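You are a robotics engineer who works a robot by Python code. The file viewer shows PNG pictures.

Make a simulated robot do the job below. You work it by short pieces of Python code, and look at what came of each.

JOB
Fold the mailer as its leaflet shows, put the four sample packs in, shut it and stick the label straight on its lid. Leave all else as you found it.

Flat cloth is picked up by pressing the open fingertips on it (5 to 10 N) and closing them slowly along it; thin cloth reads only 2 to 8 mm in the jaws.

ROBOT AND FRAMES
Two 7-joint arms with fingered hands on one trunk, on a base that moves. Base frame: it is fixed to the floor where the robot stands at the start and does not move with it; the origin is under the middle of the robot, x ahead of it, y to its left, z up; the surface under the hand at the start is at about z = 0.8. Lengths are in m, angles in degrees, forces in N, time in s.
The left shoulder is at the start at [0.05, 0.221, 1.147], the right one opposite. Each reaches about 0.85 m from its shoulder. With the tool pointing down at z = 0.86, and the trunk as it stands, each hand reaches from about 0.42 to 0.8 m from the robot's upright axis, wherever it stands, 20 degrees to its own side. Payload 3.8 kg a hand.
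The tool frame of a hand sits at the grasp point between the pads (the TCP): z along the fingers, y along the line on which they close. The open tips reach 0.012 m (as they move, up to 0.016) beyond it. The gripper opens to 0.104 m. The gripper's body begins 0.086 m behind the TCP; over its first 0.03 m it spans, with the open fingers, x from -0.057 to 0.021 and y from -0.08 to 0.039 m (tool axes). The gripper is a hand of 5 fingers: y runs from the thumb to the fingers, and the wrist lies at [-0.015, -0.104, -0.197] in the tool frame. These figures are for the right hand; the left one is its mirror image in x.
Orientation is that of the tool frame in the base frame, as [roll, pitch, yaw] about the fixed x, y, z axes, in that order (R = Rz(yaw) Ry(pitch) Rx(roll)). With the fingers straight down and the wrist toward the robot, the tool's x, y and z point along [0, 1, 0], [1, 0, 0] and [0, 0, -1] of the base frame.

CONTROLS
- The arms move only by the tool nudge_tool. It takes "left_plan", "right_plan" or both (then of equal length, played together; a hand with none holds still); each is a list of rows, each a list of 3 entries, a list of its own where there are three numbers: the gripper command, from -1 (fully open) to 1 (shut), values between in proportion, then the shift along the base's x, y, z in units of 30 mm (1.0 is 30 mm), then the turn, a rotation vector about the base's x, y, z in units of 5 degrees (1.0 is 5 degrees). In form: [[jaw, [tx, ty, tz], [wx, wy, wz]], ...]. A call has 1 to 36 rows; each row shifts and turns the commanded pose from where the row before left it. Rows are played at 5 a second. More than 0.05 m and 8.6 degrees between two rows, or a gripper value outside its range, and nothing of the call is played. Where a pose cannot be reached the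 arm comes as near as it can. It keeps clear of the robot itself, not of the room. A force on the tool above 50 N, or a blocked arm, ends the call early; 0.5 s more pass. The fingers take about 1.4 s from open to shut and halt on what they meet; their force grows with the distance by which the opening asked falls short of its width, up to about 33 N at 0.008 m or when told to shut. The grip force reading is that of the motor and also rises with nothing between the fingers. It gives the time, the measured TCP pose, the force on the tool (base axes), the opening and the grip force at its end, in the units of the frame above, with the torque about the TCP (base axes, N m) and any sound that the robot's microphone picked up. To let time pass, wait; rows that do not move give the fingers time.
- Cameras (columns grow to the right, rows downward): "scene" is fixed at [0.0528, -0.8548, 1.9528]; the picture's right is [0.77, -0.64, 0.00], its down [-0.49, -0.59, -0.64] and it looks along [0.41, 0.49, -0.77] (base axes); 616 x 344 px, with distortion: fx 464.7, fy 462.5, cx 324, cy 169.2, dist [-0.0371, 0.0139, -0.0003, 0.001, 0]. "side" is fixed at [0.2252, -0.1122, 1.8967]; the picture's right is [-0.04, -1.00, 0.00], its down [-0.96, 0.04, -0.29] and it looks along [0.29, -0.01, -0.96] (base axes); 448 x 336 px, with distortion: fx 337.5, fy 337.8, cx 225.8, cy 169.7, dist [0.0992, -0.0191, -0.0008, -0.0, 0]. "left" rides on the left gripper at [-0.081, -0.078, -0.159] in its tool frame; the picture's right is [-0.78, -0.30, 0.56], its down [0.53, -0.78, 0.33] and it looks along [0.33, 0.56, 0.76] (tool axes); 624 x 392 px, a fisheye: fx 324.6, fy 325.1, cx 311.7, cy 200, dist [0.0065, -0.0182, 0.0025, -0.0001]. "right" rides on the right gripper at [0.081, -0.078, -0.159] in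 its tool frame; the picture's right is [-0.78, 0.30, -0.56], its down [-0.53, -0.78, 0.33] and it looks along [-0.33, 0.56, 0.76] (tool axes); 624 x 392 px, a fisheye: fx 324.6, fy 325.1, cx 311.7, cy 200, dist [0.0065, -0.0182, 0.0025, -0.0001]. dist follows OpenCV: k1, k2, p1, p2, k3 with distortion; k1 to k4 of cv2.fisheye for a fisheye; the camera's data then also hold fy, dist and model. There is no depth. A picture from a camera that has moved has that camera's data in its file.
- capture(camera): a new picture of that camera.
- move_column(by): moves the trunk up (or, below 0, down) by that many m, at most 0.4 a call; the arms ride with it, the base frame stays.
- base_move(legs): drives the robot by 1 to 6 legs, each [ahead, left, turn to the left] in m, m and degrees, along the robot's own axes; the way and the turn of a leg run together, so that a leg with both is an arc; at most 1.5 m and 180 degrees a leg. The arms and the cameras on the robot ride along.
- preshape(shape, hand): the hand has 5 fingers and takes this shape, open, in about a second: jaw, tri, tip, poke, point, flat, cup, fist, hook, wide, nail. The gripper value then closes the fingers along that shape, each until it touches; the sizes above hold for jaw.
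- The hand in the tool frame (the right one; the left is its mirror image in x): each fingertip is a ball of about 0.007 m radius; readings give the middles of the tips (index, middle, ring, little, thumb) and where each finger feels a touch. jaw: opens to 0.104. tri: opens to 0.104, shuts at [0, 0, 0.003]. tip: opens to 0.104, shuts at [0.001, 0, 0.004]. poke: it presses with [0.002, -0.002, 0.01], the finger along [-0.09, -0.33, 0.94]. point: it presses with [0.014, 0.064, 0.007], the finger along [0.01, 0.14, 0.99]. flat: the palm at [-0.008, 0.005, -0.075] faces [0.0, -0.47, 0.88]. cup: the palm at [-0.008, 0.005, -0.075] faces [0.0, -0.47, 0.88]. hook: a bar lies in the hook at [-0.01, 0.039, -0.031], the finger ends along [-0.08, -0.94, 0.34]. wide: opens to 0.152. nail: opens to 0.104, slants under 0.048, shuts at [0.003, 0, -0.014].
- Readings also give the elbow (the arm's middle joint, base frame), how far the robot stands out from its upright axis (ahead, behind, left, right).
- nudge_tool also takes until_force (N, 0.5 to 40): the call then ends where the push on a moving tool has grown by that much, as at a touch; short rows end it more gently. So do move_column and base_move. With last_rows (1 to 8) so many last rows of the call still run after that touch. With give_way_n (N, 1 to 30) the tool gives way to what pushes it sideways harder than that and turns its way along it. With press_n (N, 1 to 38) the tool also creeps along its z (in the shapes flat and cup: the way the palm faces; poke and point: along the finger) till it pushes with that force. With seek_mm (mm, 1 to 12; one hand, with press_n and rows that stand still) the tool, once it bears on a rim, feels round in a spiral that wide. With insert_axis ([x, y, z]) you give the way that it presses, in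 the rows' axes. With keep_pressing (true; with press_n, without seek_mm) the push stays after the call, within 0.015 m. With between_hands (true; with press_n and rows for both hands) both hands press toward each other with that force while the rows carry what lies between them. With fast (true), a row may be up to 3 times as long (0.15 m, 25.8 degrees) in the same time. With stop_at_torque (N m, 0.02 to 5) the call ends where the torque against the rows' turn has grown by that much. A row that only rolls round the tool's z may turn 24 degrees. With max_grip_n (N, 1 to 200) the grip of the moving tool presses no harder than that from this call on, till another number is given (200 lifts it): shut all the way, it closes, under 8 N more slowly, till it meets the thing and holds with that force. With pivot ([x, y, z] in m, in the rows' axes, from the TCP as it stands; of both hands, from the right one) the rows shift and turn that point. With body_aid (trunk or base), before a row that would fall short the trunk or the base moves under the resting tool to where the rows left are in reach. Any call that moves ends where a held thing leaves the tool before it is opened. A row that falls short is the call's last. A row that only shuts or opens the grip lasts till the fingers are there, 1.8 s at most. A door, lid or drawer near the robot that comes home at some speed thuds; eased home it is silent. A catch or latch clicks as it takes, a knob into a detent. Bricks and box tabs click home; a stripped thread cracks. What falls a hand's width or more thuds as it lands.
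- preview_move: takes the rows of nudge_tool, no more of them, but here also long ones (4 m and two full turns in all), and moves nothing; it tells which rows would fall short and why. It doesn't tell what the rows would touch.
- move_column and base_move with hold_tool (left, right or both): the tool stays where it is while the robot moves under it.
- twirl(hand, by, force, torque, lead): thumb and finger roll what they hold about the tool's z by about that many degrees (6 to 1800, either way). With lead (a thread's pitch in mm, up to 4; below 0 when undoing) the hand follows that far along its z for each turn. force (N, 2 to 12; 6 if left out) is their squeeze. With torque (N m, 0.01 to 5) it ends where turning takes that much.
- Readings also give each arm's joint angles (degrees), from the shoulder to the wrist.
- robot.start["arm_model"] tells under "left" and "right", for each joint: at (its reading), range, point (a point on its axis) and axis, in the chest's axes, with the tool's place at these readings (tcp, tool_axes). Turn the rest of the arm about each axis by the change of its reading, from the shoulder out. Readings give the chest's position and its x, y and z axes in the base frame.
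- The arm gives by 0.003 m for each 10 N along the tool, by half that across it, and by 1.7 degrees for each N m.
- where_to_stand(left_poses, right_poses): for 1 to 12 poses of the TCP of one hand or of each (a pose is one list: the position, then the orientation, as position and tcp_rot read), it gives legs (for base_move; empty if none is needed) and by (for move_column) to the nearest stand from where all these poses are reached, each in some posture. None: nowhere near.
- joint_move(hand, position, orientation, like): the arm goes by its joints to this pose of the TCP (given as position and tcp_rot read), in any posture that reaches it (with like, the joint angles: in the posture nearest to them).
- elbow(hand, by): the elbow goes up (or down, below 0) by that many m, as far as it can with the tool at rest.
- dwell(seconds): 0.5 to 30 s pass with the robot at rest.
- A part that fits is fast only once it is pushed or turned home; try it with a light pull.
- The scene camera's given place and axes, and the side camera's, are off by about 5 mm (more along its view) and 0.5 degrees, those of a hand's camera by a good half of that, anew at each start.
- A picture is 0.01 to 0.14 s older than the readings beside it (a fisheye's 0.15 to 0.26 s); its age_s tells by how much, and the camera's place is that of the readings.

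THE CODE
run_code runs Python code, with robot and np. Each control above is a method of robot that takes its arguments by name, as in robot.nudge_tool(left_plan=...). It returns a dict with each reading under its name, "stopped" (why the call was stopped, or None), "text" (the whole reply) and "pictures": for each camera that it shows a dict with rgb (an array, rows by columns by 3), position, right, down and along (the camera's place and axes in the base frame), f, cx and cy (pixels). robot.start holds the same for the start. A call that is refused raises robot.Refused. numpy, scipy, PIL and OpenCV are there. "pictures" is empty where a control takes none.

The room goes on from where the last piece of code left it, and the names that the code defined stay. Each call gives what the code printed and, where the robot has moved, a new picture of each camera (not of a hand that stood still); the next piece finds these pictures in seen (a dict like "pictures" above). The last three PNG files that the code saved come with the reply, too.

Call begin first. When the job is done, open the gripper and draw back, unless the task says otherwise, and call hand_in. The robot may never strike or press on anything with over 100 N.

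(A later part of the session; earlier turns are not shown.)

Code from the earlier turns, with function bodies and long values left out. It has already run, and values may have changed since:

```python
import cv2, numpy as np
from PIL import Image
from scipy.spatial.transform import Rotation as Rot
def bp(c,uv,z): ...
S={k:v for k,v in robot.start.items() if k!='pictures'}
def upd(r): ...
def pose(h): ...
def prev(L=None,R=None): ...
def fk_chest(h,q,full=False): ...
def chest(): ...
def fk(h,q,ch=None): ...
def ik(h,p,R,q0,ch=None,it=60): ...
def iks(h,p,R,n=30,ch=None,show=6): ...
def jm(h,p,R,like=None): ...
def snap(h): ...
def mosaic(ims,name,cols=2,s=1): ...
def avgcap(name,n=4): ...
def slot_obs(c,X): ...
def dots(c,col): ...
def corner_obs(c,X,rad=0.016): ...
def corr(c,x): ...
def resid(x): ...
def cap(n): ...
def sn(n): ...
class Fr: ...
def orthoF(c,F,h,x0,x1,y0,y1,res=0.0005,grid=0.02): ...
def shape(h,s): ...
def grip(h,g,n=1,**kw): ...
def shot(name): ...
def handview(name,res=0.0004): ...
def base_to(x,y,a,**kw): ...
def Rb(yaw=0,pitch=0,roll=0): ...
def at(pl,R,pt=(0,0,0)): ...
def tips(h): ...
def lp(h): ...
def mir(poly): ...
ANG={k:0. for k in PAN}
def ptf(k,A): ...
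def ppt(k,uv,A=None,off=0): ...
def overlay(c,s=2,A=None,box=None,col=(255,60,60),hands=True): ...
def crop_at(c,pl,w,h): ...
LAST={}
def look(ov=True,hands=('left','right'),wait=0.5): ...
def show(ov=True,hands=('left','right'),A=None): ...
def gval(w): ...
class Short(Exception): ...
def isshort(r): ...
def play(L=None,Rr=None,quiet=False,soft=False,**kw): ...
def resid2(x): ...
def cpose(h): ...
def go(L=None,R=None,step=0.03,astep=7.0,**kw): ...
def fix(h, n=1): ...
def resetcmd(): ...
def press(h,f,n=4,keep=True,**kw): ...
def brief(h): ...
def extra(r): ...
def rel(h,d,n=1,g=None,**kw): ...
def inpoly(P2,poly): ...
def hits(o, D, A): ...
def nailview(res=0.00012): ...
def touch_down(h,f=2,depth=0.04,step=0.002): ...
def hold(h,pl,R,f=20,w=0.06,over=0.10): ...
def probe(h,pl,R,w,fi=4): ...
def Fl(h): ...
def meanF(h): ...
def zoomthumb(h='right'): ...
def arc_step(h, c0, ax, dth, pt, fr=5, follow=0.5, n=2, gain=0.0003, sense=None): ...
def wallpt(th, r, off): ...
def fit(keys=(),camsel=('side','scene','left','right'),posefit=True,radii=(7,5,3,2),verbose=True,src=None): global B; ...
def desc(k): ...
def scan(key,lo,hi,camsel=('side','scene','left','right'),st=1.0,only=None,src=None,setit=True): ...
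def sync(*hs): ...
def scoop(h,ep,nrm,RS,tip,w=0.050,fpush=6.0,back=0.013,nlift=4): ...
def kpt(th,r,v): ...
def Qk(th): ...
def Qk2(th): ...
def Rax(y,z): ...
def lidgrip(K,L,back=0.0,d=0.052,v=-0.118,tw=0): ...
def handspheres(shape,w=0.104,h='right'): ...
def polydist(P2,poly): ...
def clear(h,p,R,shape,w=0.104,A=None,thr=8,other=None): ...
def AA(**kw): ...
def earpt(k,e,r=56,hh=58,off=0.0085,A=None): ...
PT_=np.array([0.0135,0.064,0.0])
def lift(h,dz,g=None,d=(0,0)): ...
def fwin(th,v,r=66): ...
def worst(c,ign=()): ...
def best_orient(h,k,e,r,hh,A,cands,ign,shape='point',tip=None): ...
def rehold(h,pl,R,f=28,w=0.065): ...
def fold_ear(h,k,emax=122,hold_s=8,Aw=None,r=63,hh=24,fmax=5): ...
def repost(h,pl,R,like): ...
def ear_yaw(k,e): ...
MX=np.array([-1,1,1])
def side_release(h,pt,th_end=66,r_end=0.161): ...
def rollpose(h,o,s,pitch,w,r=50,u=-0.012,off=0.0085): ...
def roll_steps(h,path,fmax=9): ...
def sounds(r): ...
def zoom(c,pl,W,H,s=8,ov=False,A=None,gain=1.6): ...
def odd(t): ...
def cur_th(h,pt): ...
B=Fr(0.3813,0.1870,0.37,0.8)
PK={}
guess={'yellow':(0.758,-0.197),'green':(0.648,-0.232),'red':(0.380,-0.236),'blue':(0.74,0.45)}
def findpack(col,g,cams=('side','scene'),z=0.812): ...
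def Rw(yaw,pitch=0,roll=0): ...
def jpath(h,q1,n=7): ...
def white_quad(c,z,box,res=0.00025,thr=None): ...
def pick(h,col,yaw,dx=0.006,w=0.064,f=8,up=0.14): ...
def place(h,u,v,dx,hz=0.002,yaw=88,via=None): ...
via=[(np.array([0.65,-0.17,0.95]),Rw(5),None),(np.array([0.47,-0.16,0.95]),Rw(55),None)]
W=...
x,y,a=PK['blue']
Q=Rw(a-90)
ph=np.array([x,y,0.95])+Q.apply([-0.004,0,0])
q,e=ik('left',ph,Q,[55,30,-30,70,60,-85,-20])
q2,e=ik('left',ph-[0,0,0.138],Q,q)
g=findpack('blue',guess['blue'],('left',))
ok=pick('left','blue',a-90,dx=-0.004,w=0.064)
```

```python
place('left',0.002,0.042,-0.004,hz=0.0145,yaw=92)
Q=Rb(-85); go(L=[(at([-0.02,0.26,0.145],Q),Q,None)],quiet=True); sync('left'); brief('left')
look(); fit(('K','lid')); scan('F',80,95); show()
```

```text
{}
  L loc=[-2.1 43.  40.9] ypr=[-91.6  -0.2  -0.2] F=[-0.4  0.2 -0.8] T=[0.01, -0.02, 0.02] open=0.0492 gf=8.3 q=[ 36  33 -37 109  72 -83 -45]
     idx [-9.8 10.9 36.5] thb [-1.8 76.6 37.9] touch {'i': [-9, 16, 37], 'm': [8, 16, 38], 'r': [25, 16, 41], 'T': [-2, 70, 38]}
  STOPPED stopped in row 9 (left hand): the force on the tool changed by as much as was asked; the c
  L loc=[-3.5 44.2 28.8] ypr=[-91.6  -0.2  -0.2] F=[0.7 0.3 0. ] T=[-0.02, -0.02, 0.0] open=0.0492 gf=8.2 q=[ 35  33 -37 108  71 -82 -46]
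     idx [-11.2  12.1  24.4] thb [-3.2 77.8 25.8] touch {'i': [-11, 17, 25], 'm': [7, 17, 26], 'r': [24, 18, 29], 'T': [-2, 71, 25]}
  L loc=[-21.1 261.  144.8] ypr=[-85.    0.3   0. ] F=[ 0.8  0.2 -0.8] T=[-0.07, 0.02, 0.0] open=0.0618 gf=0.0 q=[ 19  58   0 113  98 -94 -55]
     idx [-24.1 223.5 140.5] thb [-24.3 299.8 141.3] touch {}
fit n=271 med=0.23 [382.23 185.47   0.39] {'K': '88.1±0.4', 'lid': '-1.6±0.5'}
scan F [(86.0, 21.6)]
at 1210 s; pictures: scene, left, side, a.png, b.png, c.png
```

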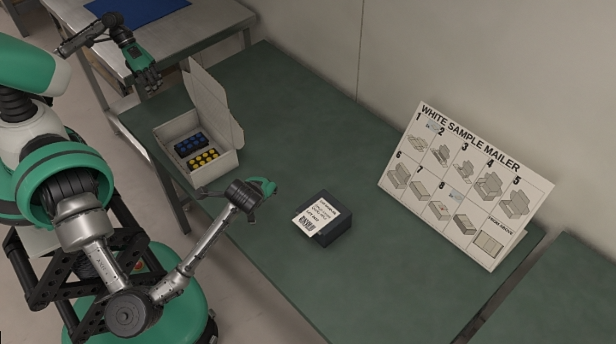

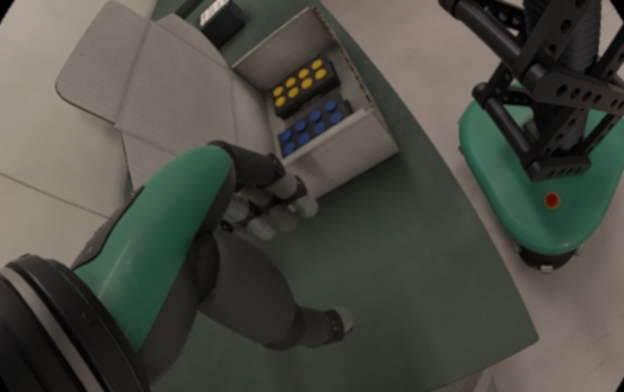

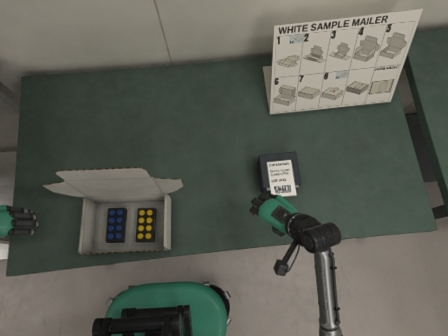

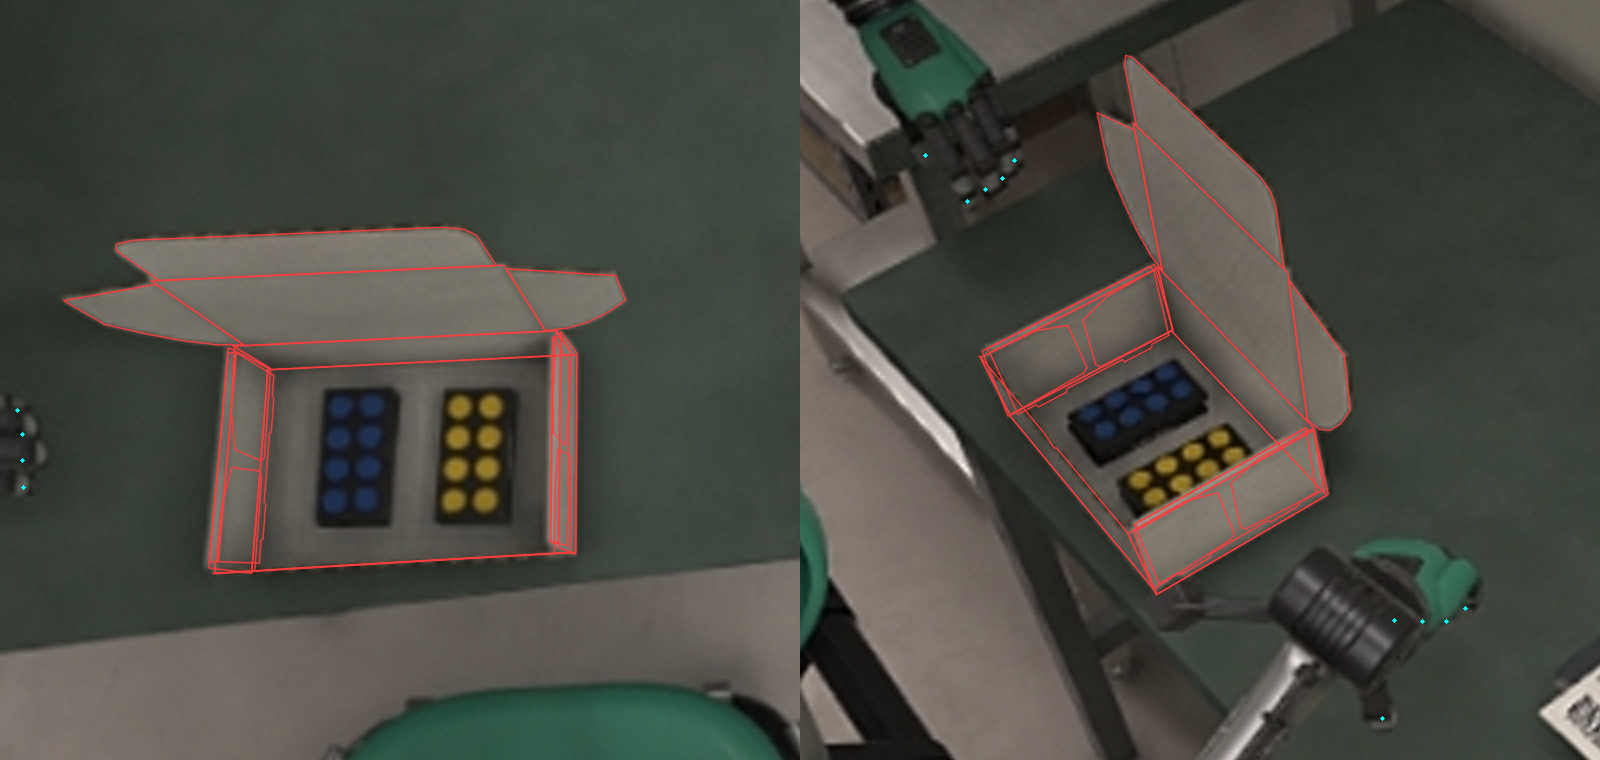

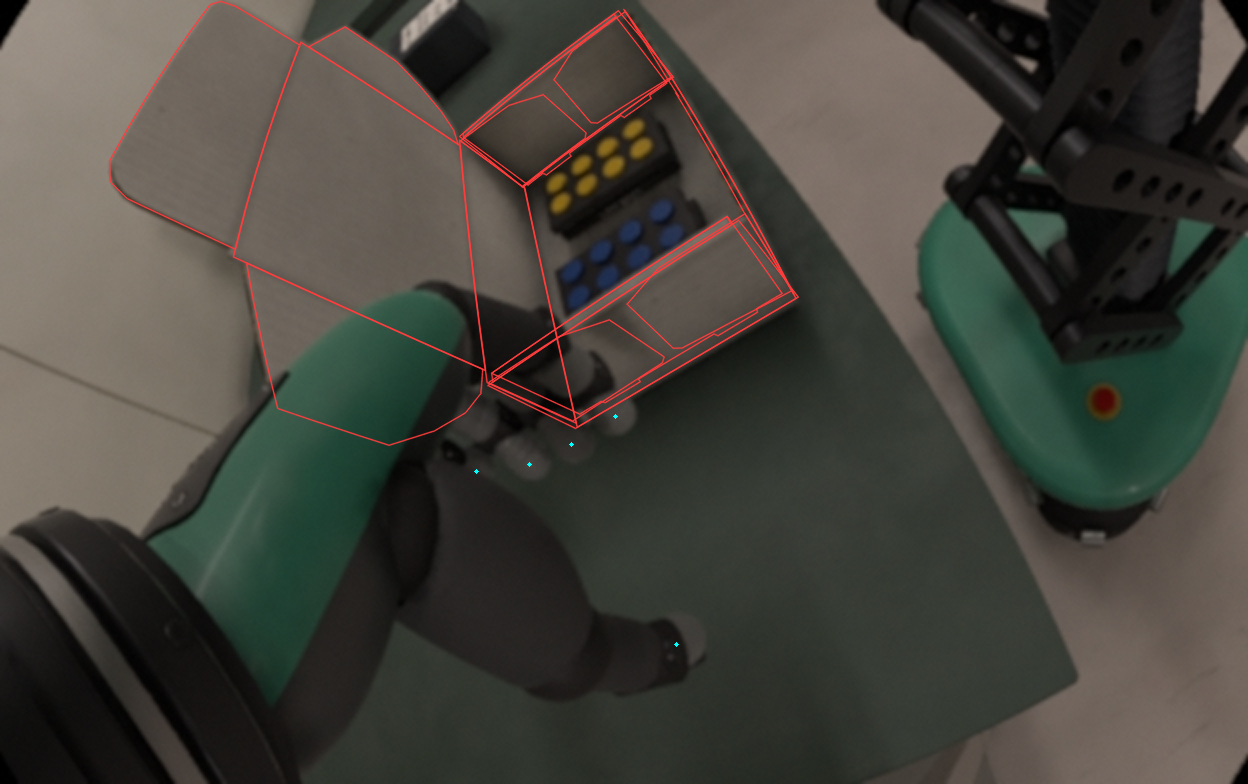

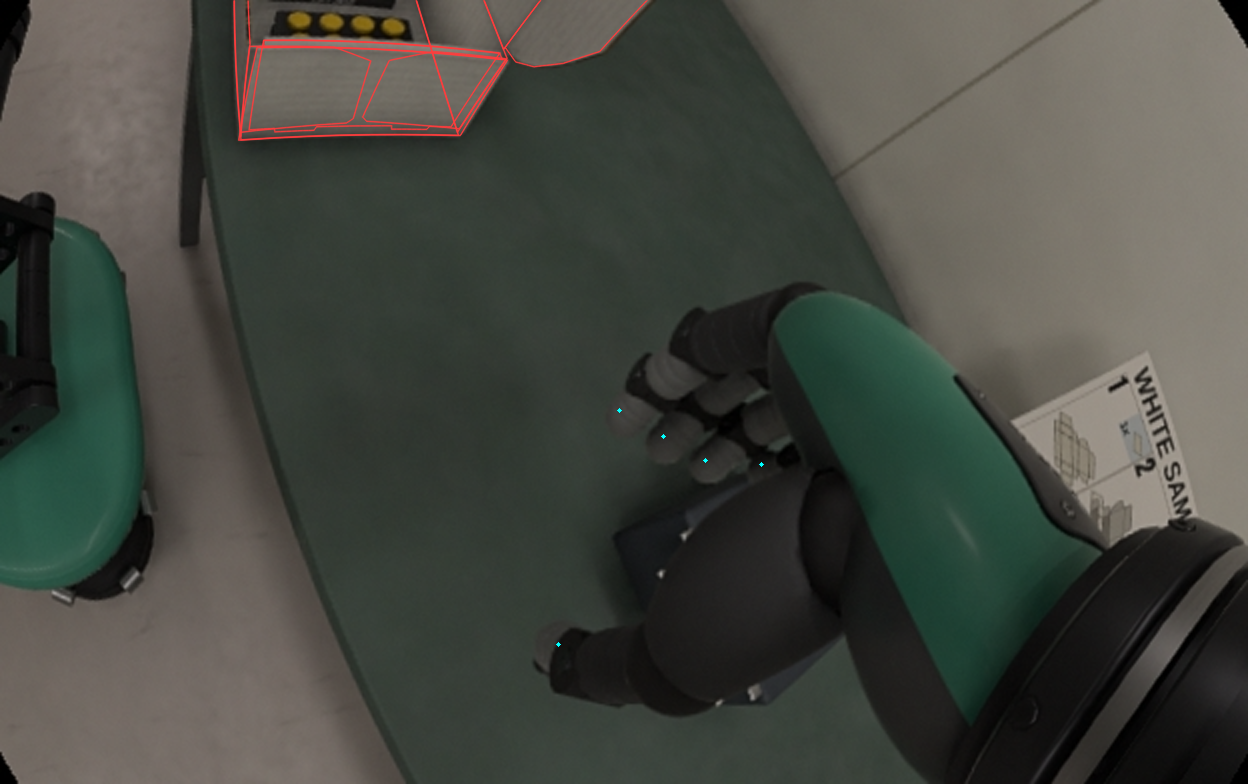

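```python
def dustpt(k,e,r=48,d=50,off=0.0085,A=None):
    sg=1 if k[1]=='L' else -1; A=dict(A or ANG); A[k]=e
    return ppt(k,[156+d,sg*(112+r)],A,-off)
print({k:x for k,x in clear('left',at([-0.018,0.042,0.014],Rb(-91)),Rb(-91),'jaw',0.074,thr=25).items() if 'floor' not in k and 'table' not in k})
oth=('jaw',0.074,at([-0.018,0.042,0.014],Rb(-91)),Rb(-91))
for e in (-12,0,20,40,60,80,100,112):
    best=[]
    for yaw in (55,65,75,85,95,105,115):
        for pit in (15,30):
            Q=Rb(yaw,pit); p=at(dustpt('dR',e),Q,PT_); c=clear('right',p,Q,'point',A=AA(dR=max(e,0)),thr=30,other=oth); c.pop('itip-dR',None); c2={k:v for k,v in c.items() if k!='i-dR'}
            q,er=ik('right',p,Q,[35,45,-25,90,90,-85,-60])
            best.append((min(c2.values()) if c2 else 30,c.get('i-dR',30),yaw,pit,round(float(er),3)))
    print(e,np.round(dustpt('dR',e)*1000),[b for b in best if b[0]>=8 and b[4]<0.002])
```

```text
{'T-eFL': 21, 'Ttip-eFL': 21, 'T-sL': 25, 'T-iL': 20, 'Ttip-iL': 20}
-12 [ 102. -157.  127.] [(8, -4, 65, 30, 0.0), (10, 1, 75, 30, 0.0), (8, 5, 85, 15, 0.0), (14, 6, 85, 30, 0.0), (13, 9, 95, 15, 0.0), (18, 10, 95, 30, 0.0), (18, 11, 105, 15, 0.0), (23, 12, 105, 30, 0.0), (23, 12, 115, 15, 0.0)]
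0 [  93. -160.  128.] [(11, -8, 55, 15, 0.0), (16, -8, 55, 30, 0.0), (8, -8, 65, 15, 0.0), (14, -8, 65, 30, 0.0), (13, -7, 75, 30, 0.0), (14, -3, 85, 30, 0.0), (9, -1, 95, 15, 0.0), (15, 1, 95, 30, 0.0), (12, 1, 105, 15, 0.0), (18, 2, 105, 30, 0.0), (16, 2, 115, 15, 0.0)]
20 [  76. -160.  129.] [(14, -6, 55, 30, 0.0), (8, -4, 65, 15, 0.0), (14, -3, 65, 30, 0.0), (10, 0, 75, 15, 0.0), (16, 1, 75, 30, 0.0), (13, 1, 85, 15, 0.0), (18, 2, 85, 30, 0.0), (16, 2, 95, 15, 0.0), (21, 4, 95, 30, 0.0), (20, 2, 105, 15, 0.0), (25, 5, 105, 30, 0.0), (24, 3, 115, 15, 0.0), (28, 6, 115, 30, 0.0)]
40 [  60. -154.  130.] [(10, 0, 55, 15, 0.0), (16, 1, 55, 30, 0.0), (13, 1, 65, 15, 0.0), (19, 2, 65, 30, 0.0), (16, 2, 75, 15, 0.0), (22, 4, 75, 30, 0.0), (20, 3, 85, 15, 0.0), (25, 5, 85, 30, 0.0), (24, 3, 95, 15, 0.0), (29, 6, 95, 30, 0.0), (28, 3, 105, 15, 0.0), (30, 7, 105, 30, 0.0), (30, 4, 115, 15, 0.0), (30, 7, 115, 30, 0.0)]
60 [  47. -143.  131.] [(17, 2, 55, 15, 0.0), (22, 4, 55, 30, 0.0), (21, 3, 65, 15, 0.0), (25, 5, 65, 30, 0.0), (24, 3, 75, 15, 0.0), (29, 6, 75, 30, 0.0), (28, 4, 85, 15, 0.0), (30, 7, 85, 30, 0.0), (30, 4, 95, 15, 0.0), (30, 8, 95, 30, 0.0), (30, 4, 105, 15, 0.0), (30, 8, 105, 30, 0.0), (30, 4, 115, 15, 0.0), (30, 8, 115, 30, 0.0)]
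80 [  39. -129.  131.] [(25, 4, 55, 15, 0.0), (29, 6, 55, 30, 0.0), (28, 4, 65, 15, 0.0), (30, 7, 65, 30, 0.0), (30, 4, 75, 15, 0.0), (30, 8, 75, 30, 0.0), (30, 4, 85, 15, 0.0), (30, 8, 85, 30, 0.0), (30, 5, 95, 15, 0.0), (30, 8, 95, 30, 0.0), (30, 4, 105, 15, 0.0), (30, 8, 105, 30, 0.0), (30, 4, 115, 15, 0.0), (30, 8, 115, 30, 0.0)]
100 [  36. -112.  131.] [(30, 5, 55, 15, 0.0), (30, 8, 55, 30, 0.0), (30, 5, 65, 15, 0.0), (30, 9, 65, 30, 0.0), (30, 5, 75, 15, 0.0), (30, 9, 75, 30, 0.0), (30, 5, 85, 15, 0.0), (30, 9, 85, 30, 0.0), (30, 5, 95, 15, 0.0), (30, 8, 95, 30, 0.0), (25, 4, 105, 15, 0.0), (30, 8, 105, 30, 0.0), (16, 4, 115, 15, 0.0), (22, 7, 115, 30, 0.0)]
112 [  37. -102.  131.] [(30, 5, 55, 15, 0.0), (30, 9, 55, 30, 0.0), (30, 5, 65, 15, 0.0), (30, 9, 65, 30, 0.0), (30, 5, 75, 15, 0.0), (30, 9, 75, 30, 0.0), (30, 5, 85, 15, 0.0), (30, 8, 85, 30, 0.0), (23, 4, 95, 15, 0.0), (29, 8, 95, 30, 0.0), (15, 4, 105, 15, 0.0), (21, 7, 105, 30, 0.0), (13, 6, 115, 30, 0.0)]
at 1210 s; pictures: none, as the robot has not moved
```

```python
def fold_dust(h,k,emax=111,hold_s=8,fmax=6,r=48,d=50):
    K=h[0].upper(); tip=PT_*([1,1,1] if h=='right' else [-1,1,1]); sg=1 if h=='left' else -1; e0=ANG[k]; A0=dict(ANG)
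    def wp(e,n=2):
        Q=Rb(-sg*np.interp(e,[10,80],[98,72]),28); return (at(dustpt(k,e,r,d,A=A0),Q,tip),Q,None,n)
    w0=wp(e0-12)
    go(**{K:[(w0[0]+B.R.apply([0,0.07*sg,0.03]),w0[1],None)]},quiet=True); sync(h)
    go(**{K:[(w0[0]+B.R.apply([0,0.04*sg,0.0]),w0[1],None),w0[:3]]},step=0.015,quiet=True)
    es=[e0-12]; ok=True
    for e in list(np.arange(e0+5,emax-4,10))+[emax]:
        go(**{K:[wp(e)]},quiet=True); F=Fl(h); es.append(e); print(int(e),np.round(F,1),end=' | ')
        if np.linalg.norm(F)>fmax: ok=False; break
    print()
    if ok: upd(robot.dwell(seconds=hold_s))
    brief(h); ANG[k]=es[-1]; look(wait=0); scan('lid',-10,25,only=['lid','tuck']); scan(k,max(0,es[-1]-35),es[-1]+15); mosaic([overlay(LAST[n],1) for n in('left','right')],'d.png')
    back=[x for x in es[::-1][1:] if x>es[-1]-52]
    go(**{K:[wp(x,1) for x in back]},quiet=True)
    w=wp(back[-1]); go(**{K:[(w[0]+B.R.apply([0,0.05*sg,0.005]),w[1],None),(w[0]+B.R.apply([-0.02,0.08*sg,0.02]),w[1],None)]},step=0.015,quiet=True); sync(h)
    return ok
shape('right','point')
hold('left',[-0.018,0.042],Rb(-91),32,0.074,over=0.125)
ok=fold_dust('right','dR',111)
look(); scan('lid',-10,20,only=['lid','tuck']); scan('dR',40,110); fit(('K','lid','dR')); show(); 
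import shutil; shutil.copy('d.png','e.png'); Image.open('d.png').save('e.png')
```

```text
right point 0.0002 [[0.014, 0.067, -0.0022], [-0.0099, -0.0069, -0.053], [-0.0249, -0.011, -0.059], [-0.0374, -0.011, -0.061], [0.0181, 0.0332, -0.0274]]
  STOPPED stopped in row 5 (left hand): the force on the tool changed by as much as was asked; the c
  L loc=[-15.8  37.   12.9] ypr=[-91.3   0.5   0.7] F=[-3.3  2.6 33.4] T=[-0.03, 0.02, -0.19] open=0.0718 gf=0.0 q=[ 32  34 -39 109  70 -78 -46]
     idx [-22.7  -7.2   9.4] thb [-14.9  83.   10. ] touch {'i': [-27, -11, 2], 'm': [-9, -6, 2], 'T': [-18, 89, 3]}
5 [ 0.7 -0.2 -0.1] | 15 [0.9 0.2 0.1] | 25 [ 2.  -0.6 -1. ] | 35 [ 2.8 -1.9  0.4] | 45 [ 3.  -1.7 -0.9] | 55 [ 2.1 -3.1 -1.1] | 65 [ 1.5 -2.5 -1.2] | 75 [ 0.9 -3.4  0. ] | 85 [ 1.2 -2.5  0. ] | 95 [ 0.9 -2.3 -0.2] | 105 [ 0.3 -3.4  0.7] | 111 [-0.4 -2.7  0.2] | 
  R loc=[  29.4 -159.2  101.1] ypr=[72.1 28.1 -0.1] F=[ 0.2 -1.9 -0.2] T=[0.06, 0.0, 0.01] open=0.0001 gf=0.1 q=[ 14  45  -9 111  99 -63 -56]
     idx [  33.6 -101.4  130.9] thb [  16.8 -140.3  139.7] touch {'i': [39, -96, 130]}
scan lid [(5.0, 21.7), (23.0, 8.1), (15.0, 8.0)]
scan dR [(112.0, 15.8), (82.0, 7.3)]
scan lid [(5.0, 23.1), (14.0, 7.4), (19.0, 7.3)]
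scan dR [(88.0, 17.6), (52.0, 9.9)]
fit n=194 med=0.26 [382.69 187.07   0.39] {'K': '90.8±0.5', 'lid': '1.3±0.6', 'dR': '90.2±1.6'}
at 1246 s; pictures: scene, right, left, side, b.png, c.png, e.png
```

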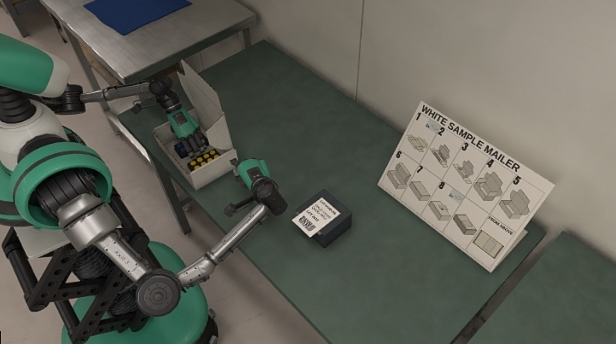

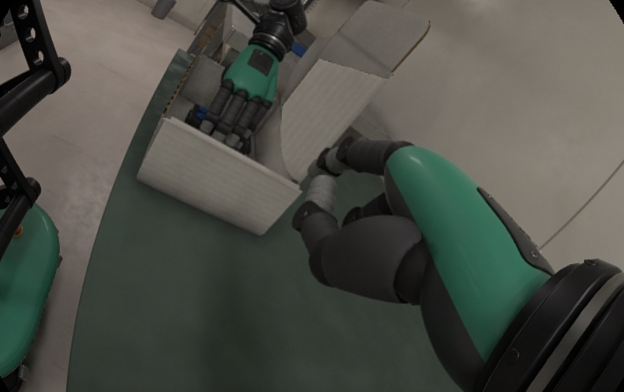

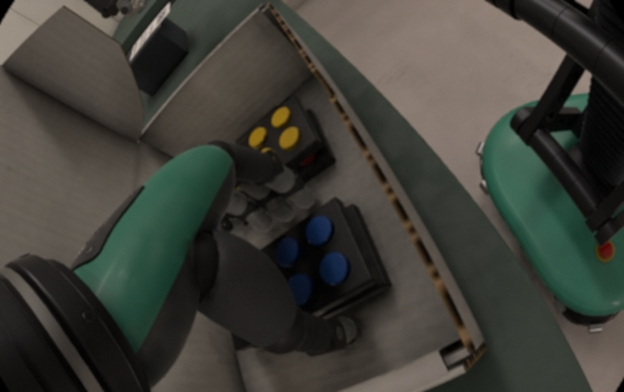

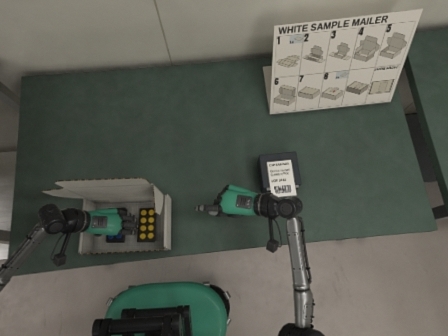

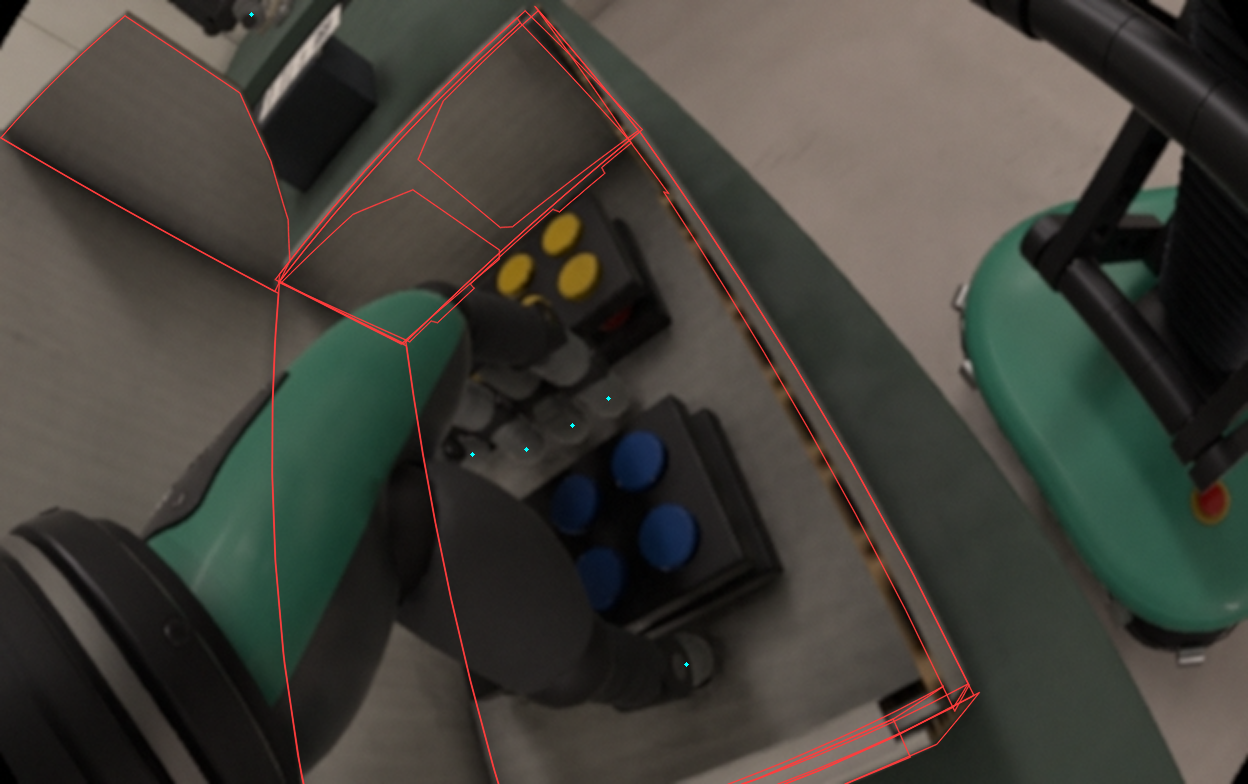

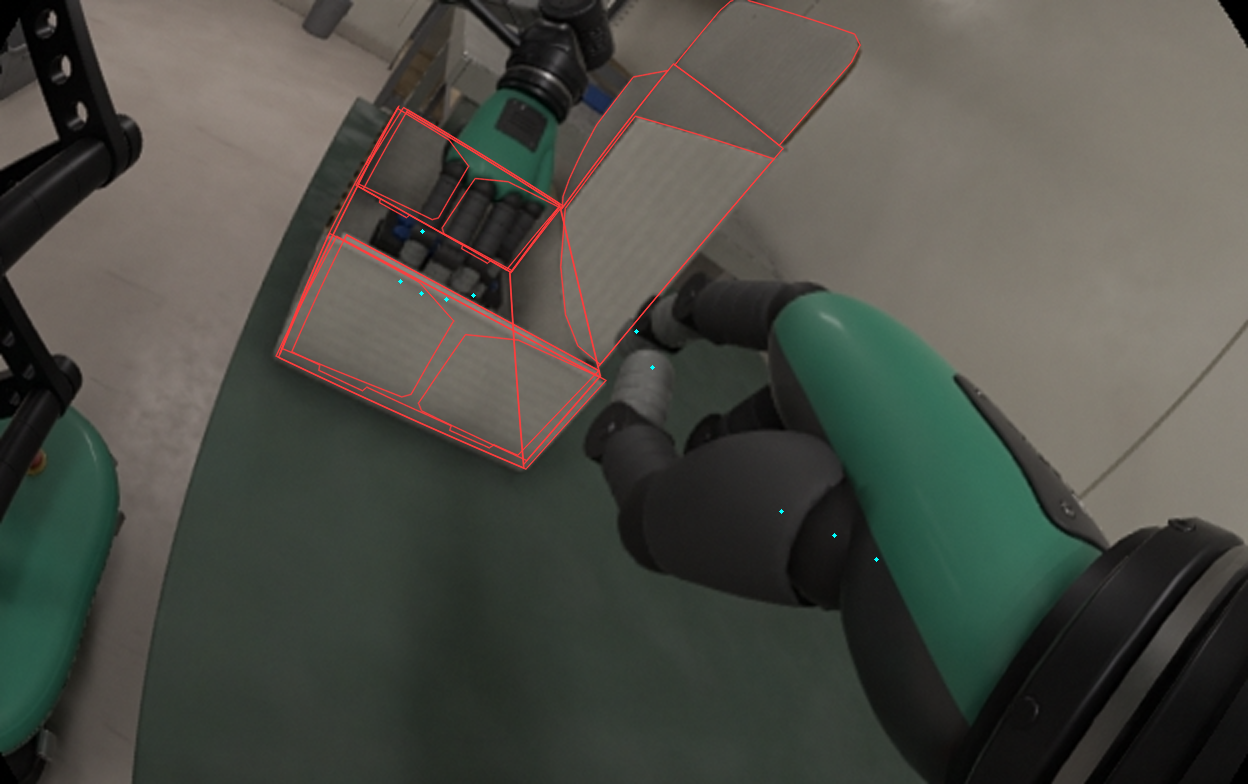

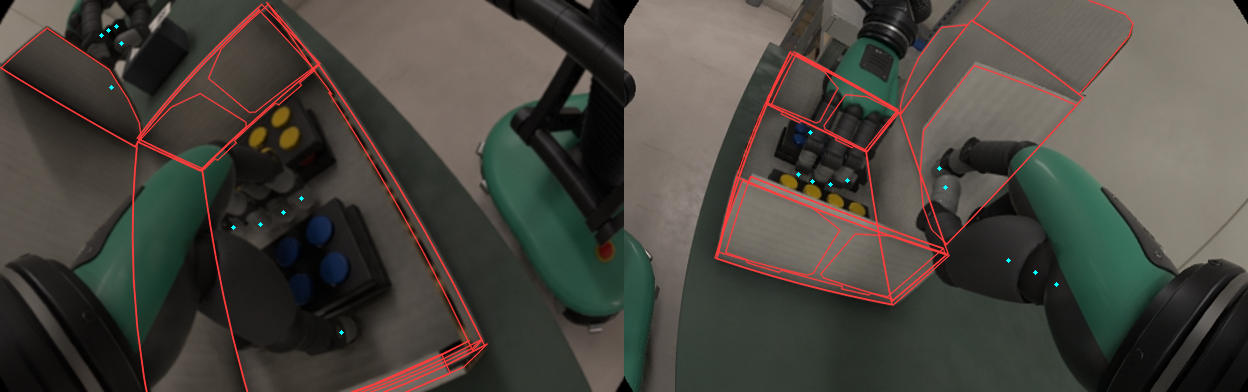

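```python
def pathclear(h,W,shp,w=0.104,thr=12,n=6,A=None,other=None,skip=('floor','table')):
    p,Q=cpose(h); out={}
    for x in W:
        p2=np.array(x[0]); Q2=x[1]; dR=(Q2*Q.inv()).as_rotvec()
        for t in np.linspace(0,1,n+1)[1:]:
            c=clear(h,p+(p2-p)*t,Rot.from_rotvec(dR*t)*Q,shp,w,A=A,thr=thr,other=other)
            for k,v in c.items():
                if not any(s in k for s in skip): out[k]=min(out.get(k,99),v)
        p,Q=p2,Q2
    return out
lift('left',0.012); lift('left',0.11,d=(-0.005,0))
Q=Rb(-90,15); go(L=[(at([-0.025,0.2,0.14],Rb(-90)),Rb(-90),None),(at([-0.01,0.30,0.14],Q),Q,None)],quiet=True); sync('left')
shape('left','point')
Q=Rb(75,10); go(R=[(at([-0.04,-0.30,0.14],Q),Q,None)],quiet=True); sync('right')
base_to(-0.045,0.205,0); sync(); shape('right','tip'); grip('right',gval(0.085),3)
look(); fit(('K','lid','dR'))
WR=[(at([-0.075,-0.17,0.125],Rb(75)),Rb(75),None),(at([-0.07,-0.03,0.125],Rb(60)),Rb(60),None),(at([-0.04,0.0,0.12],Rb(25)),Rb(25),None),(at([-0.003,-0.002,0.115],Rb(5)),Rb(5),None),(at([-0.003,-0.002,0.024],Rb(5)),Rb(5),None)]
print(pathclear('right',WR,'tip',0.085,thr=20)); prev(R=WR)
for e in (-12,40,111):
    Q=Rb(-np.interp(e,[10,80],[98,72]),28); p=at(dustpt('dL',e),Q,PT_*MX)+([0,0.07,0.03] if e<0 else [0,0,0]); q,er=ik('left',p,Q,S['left_joint angles']); print(e,np.round(q),round(er,4),np.round(fk('left',q)[2][3],2))
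```

```text
STOPPED stopped in row 1 (left hand): the held thing left the tool; the commanded pose is now the 
left point 0.0002 [[-0.0145, 0.0681, -0.003], [0.0094, -0.0068, -0.0553], [0.0251, -0.0101, -0.0575], [0.0382, -0.0114, -0.0594], [-0.0195, 0.0328, -0.0272]]
base [-0.0366, 0.2042, -0.3]
right tip 0.0935 [[0.0, 0.0579, 0.0016], [-0.0084, -0.0046, -0.0485], [-0.0251, -0.0074, -0.0562], [-0.0352, -0.0094, -0.0632], [0.0014, -0.0559, 0.0028]]
  R loc=[ -48.7 -261.7  142.3] ypr=[75.  10.1 -0.1] F=[-0.3 -0.5  0.8] T=[0.02, -0.03, 0.0] open=0.0865 gf=0.0 q=[ -5  61  20 118 106 -81 -56]
     idx [ -36.6 -215.8  147.1] thb [ -60.5 -306.5  130.2] touch {}
fit n=245 med=0.23 [383.02 189.55   0.31] {'K': '90.8±0.5', 'lid': '1.3±0.7', 'dR': '85.4±1.0'}
{'l-dR': 20, 'Ttip-F': 20}
every row is in reach
right fingertips at the last pose, as now bent (base frame): [[0.428, 0.193, 0.82], [0.377, 0.179, 0.871], [0.374, 0.163, 0.88], [0.375, 0.151, 0.886], [0.329, 0.184, 0.821]]
-12 [  59.   35.  -22.   49.  105. -107.  -90.] 0.0002 [0.21 0.59 1.04]
40 [ 31.  40. -13.  87. 106. -85. -73.] 0.0 [0.12 0.61 0.97]
111 [ 12.  40.  -6. 112.  95. -67. -56.] 0.0001 [0.05 0.61 0.94]
at 1264 s; pictures: scene, right, left, side, a.png, b.png, c.png
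```

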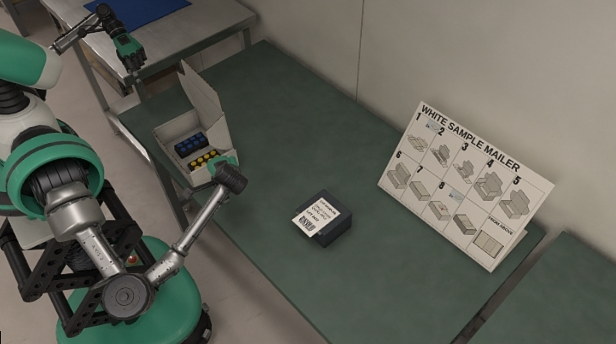

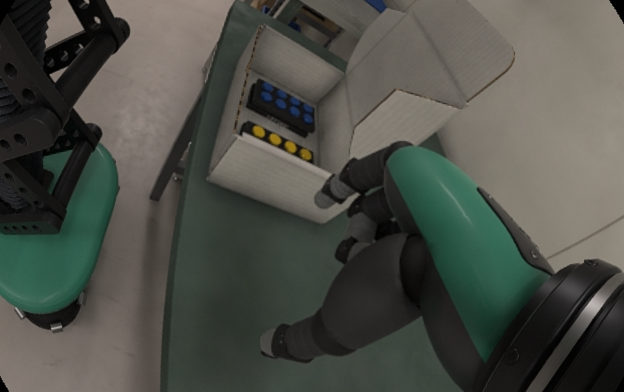

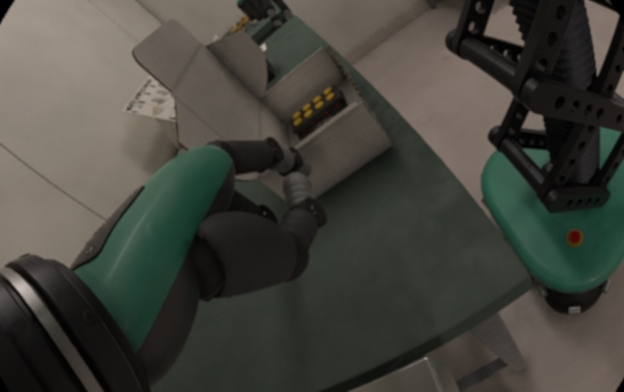

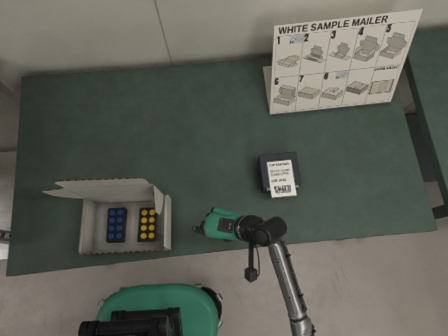

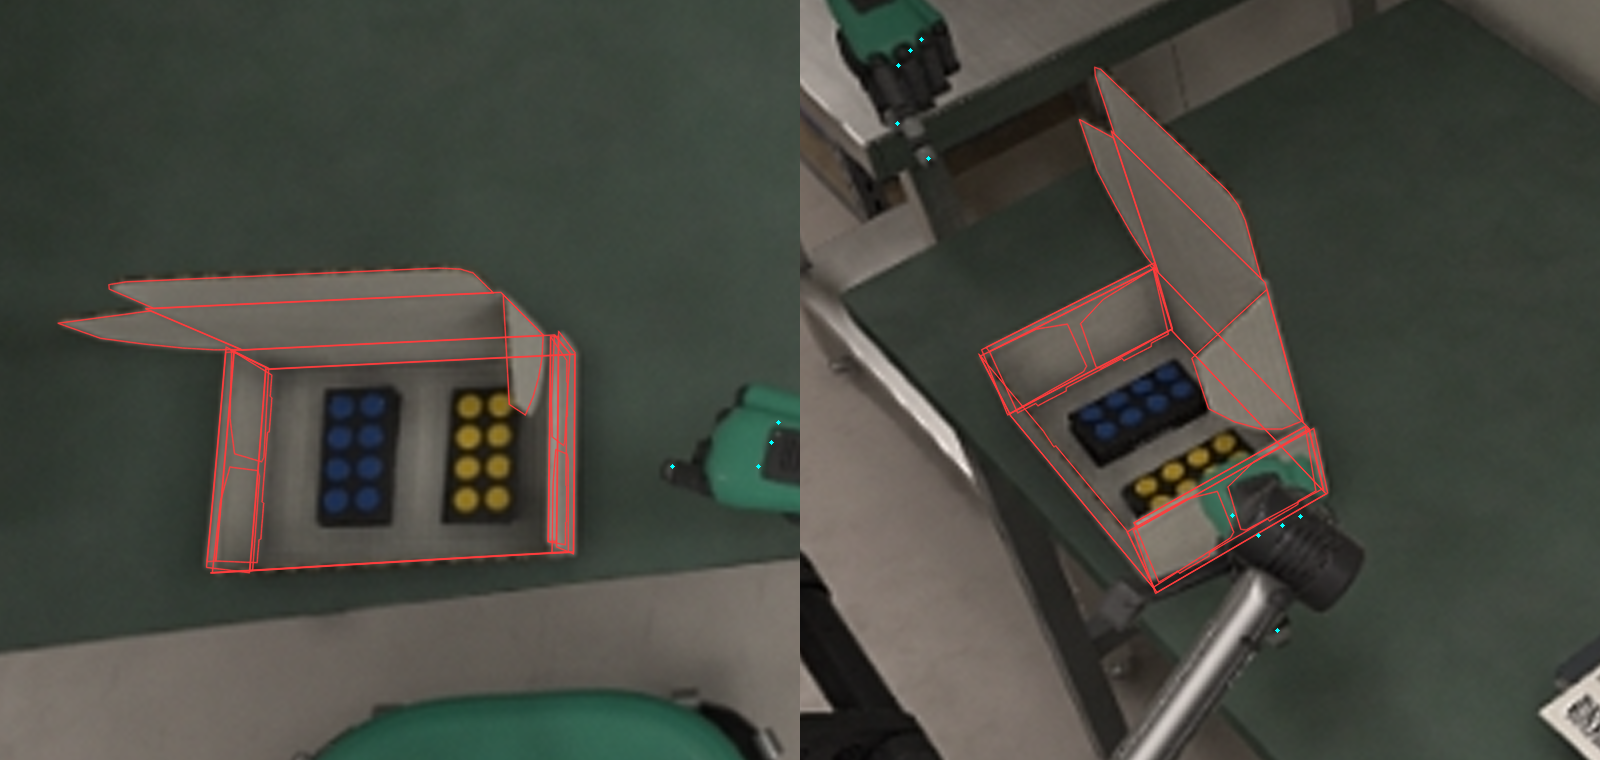

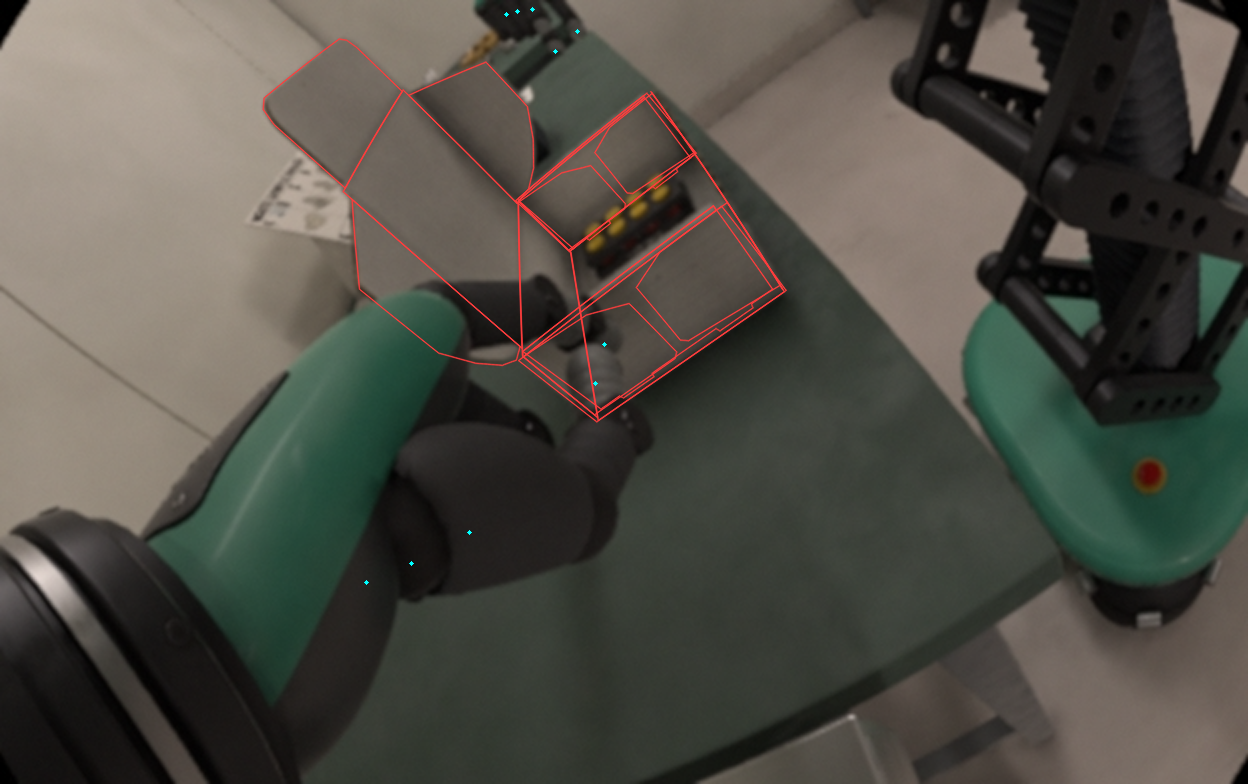

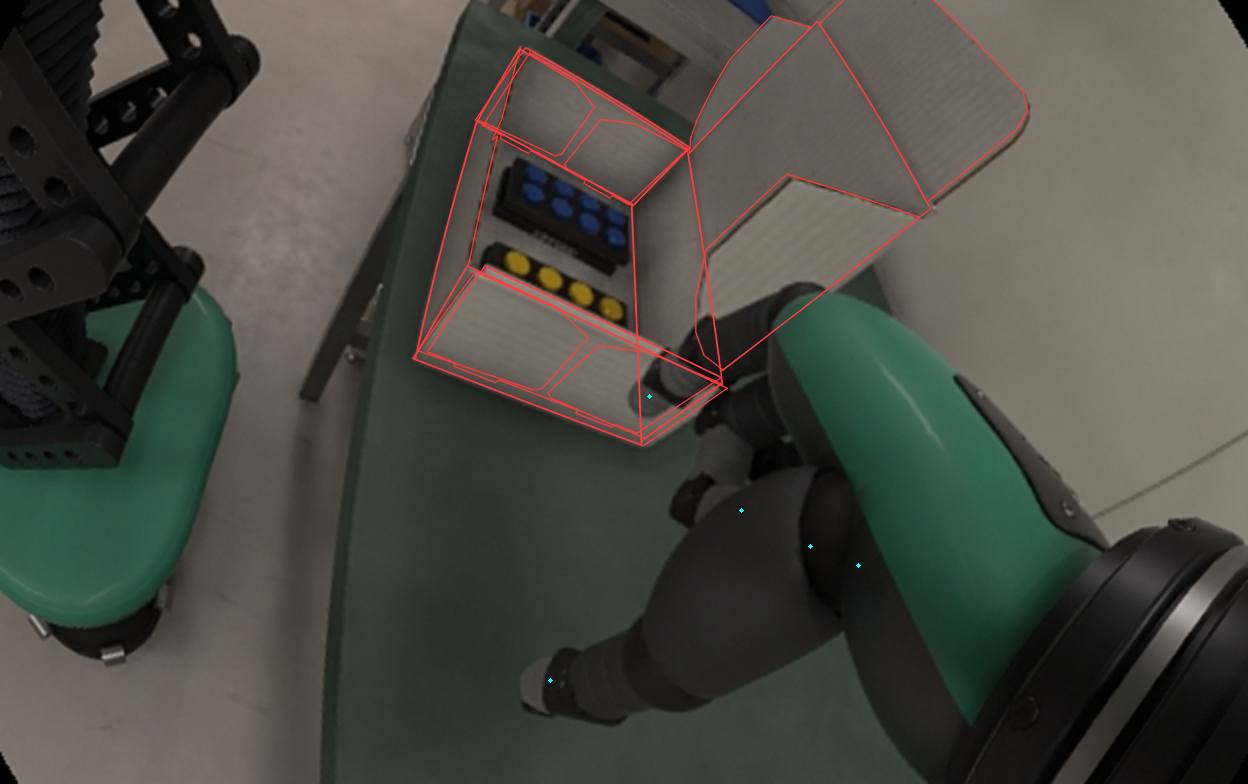

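```python
B=Fr(0.3825,0.1875,0.35,0.8)
WR=[(at([-0.075,-0.17,0.125],Rb(75)),Rb(75),None),(at([-0.07,-0.03,0.125],Rb(60)),Rb(60),None),(at([-0.04,0.0,0.12],Rb(25)),Rb(25),None),(at([-0.003,-0.002,0.115],Rb(3)),Rb(3),None)]
go(R=WR,quiet=True); sync('right')
go(R=[(at([-0.003,-0.003,0.045],Rb(3)),Rb(3),None)],quiet=True); fix('right')
touch_down('right',3,0.04,0.003); press('right',26,8)
if pose('right')[0][2]<0.817:
    ok=fold_dust('left','dL',110)
look(); scan('lid',-10,20,only=['lid','tuck']); scan('dL',40,110); fit(('K','lid','dR','dL')); show()
```

```text
R loc=[-2.5 -1.6 44.9] ypr=[2.8 0.2 0.1] F=[0.7 0.9 0. ] T=[-0.01, -0.01, -0.02] open=0.0866 gf=0.0 q=[ 34  25 -54 123   7 -95  56]
     idx [47.3  0.7 40.8] thb [-52.   -4.   41.8] touch {}
  STOPPED stopped in row 12 (right hand): the force on the tool changed by as much as was asked; the
  R loc=[-1.   1.4 12.9] ypr=[2.8 0.2 0.4] F=[-1.1 -2.2 25.6] T=[0.04, 0.51, -0.04] open=0.0846 gf=0.2 q=[ 32  25 -56 120   4 -90  57]
     idx [47.7  3.7  8.9] thb [-53.1  -2.7   9.5] touch {'i': [54, 7, 3], 'T': [-60, 2, 3]}
5 [ 1.1 -0.2 -0.2] | 15 [ 3.1  0.3 -0.4] | 25 [2.4 0.2 0.2] | 35 [ 1.7  2.  -0.9] | 45 [ 2.2  2.3 -1.5] | 55 [ 1.7  2.  -0.6] | 65 [ 2.6  1.6 -0.4] | 75 [0.8 2.  0.3] | 85 [ 0.9  3.  -0.4] | 95 [0.5 1.4 0.6] | 105 [0.5 3.2 0.9] | 110 [0.3 2.4 0.6] | 
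  L loc=[ 22.1 161.2  94.5] ypr=[-72.   27.9   0. ] F=[-1.   1.6 -1. ] T=[-0.04, 0.01, 0.05] open=0.0001 gf=0.0 q=[ 12  40  -6 111  94 -67 -56]
     idx [ 26.2 104.  125.2] thb [  9.8 140.6 131.2] touch {'i': [32, 96, 124]}
scan lid [(2.0, 23.4), (16.0, 9.1), (25.0, 7.4)]
scan dL [(116.0, 12.4)]
scan lid [(1.0, 26.5), (15.0, 6.0), (20.0, 4.2)]
scan dL [(85.0, 13.8), (110.0, 6.6)]
fit n=147 med=0.18 [382.79 187.77   0.45] {'K': '89.9±0.8', 'lid': '2.1±1.0', 'dR': '88.9±2.1', 'dL': '87.2±1.0'}
at 1302 s; pictures: scene, right, left, side, a.png, b.png, c.png
```

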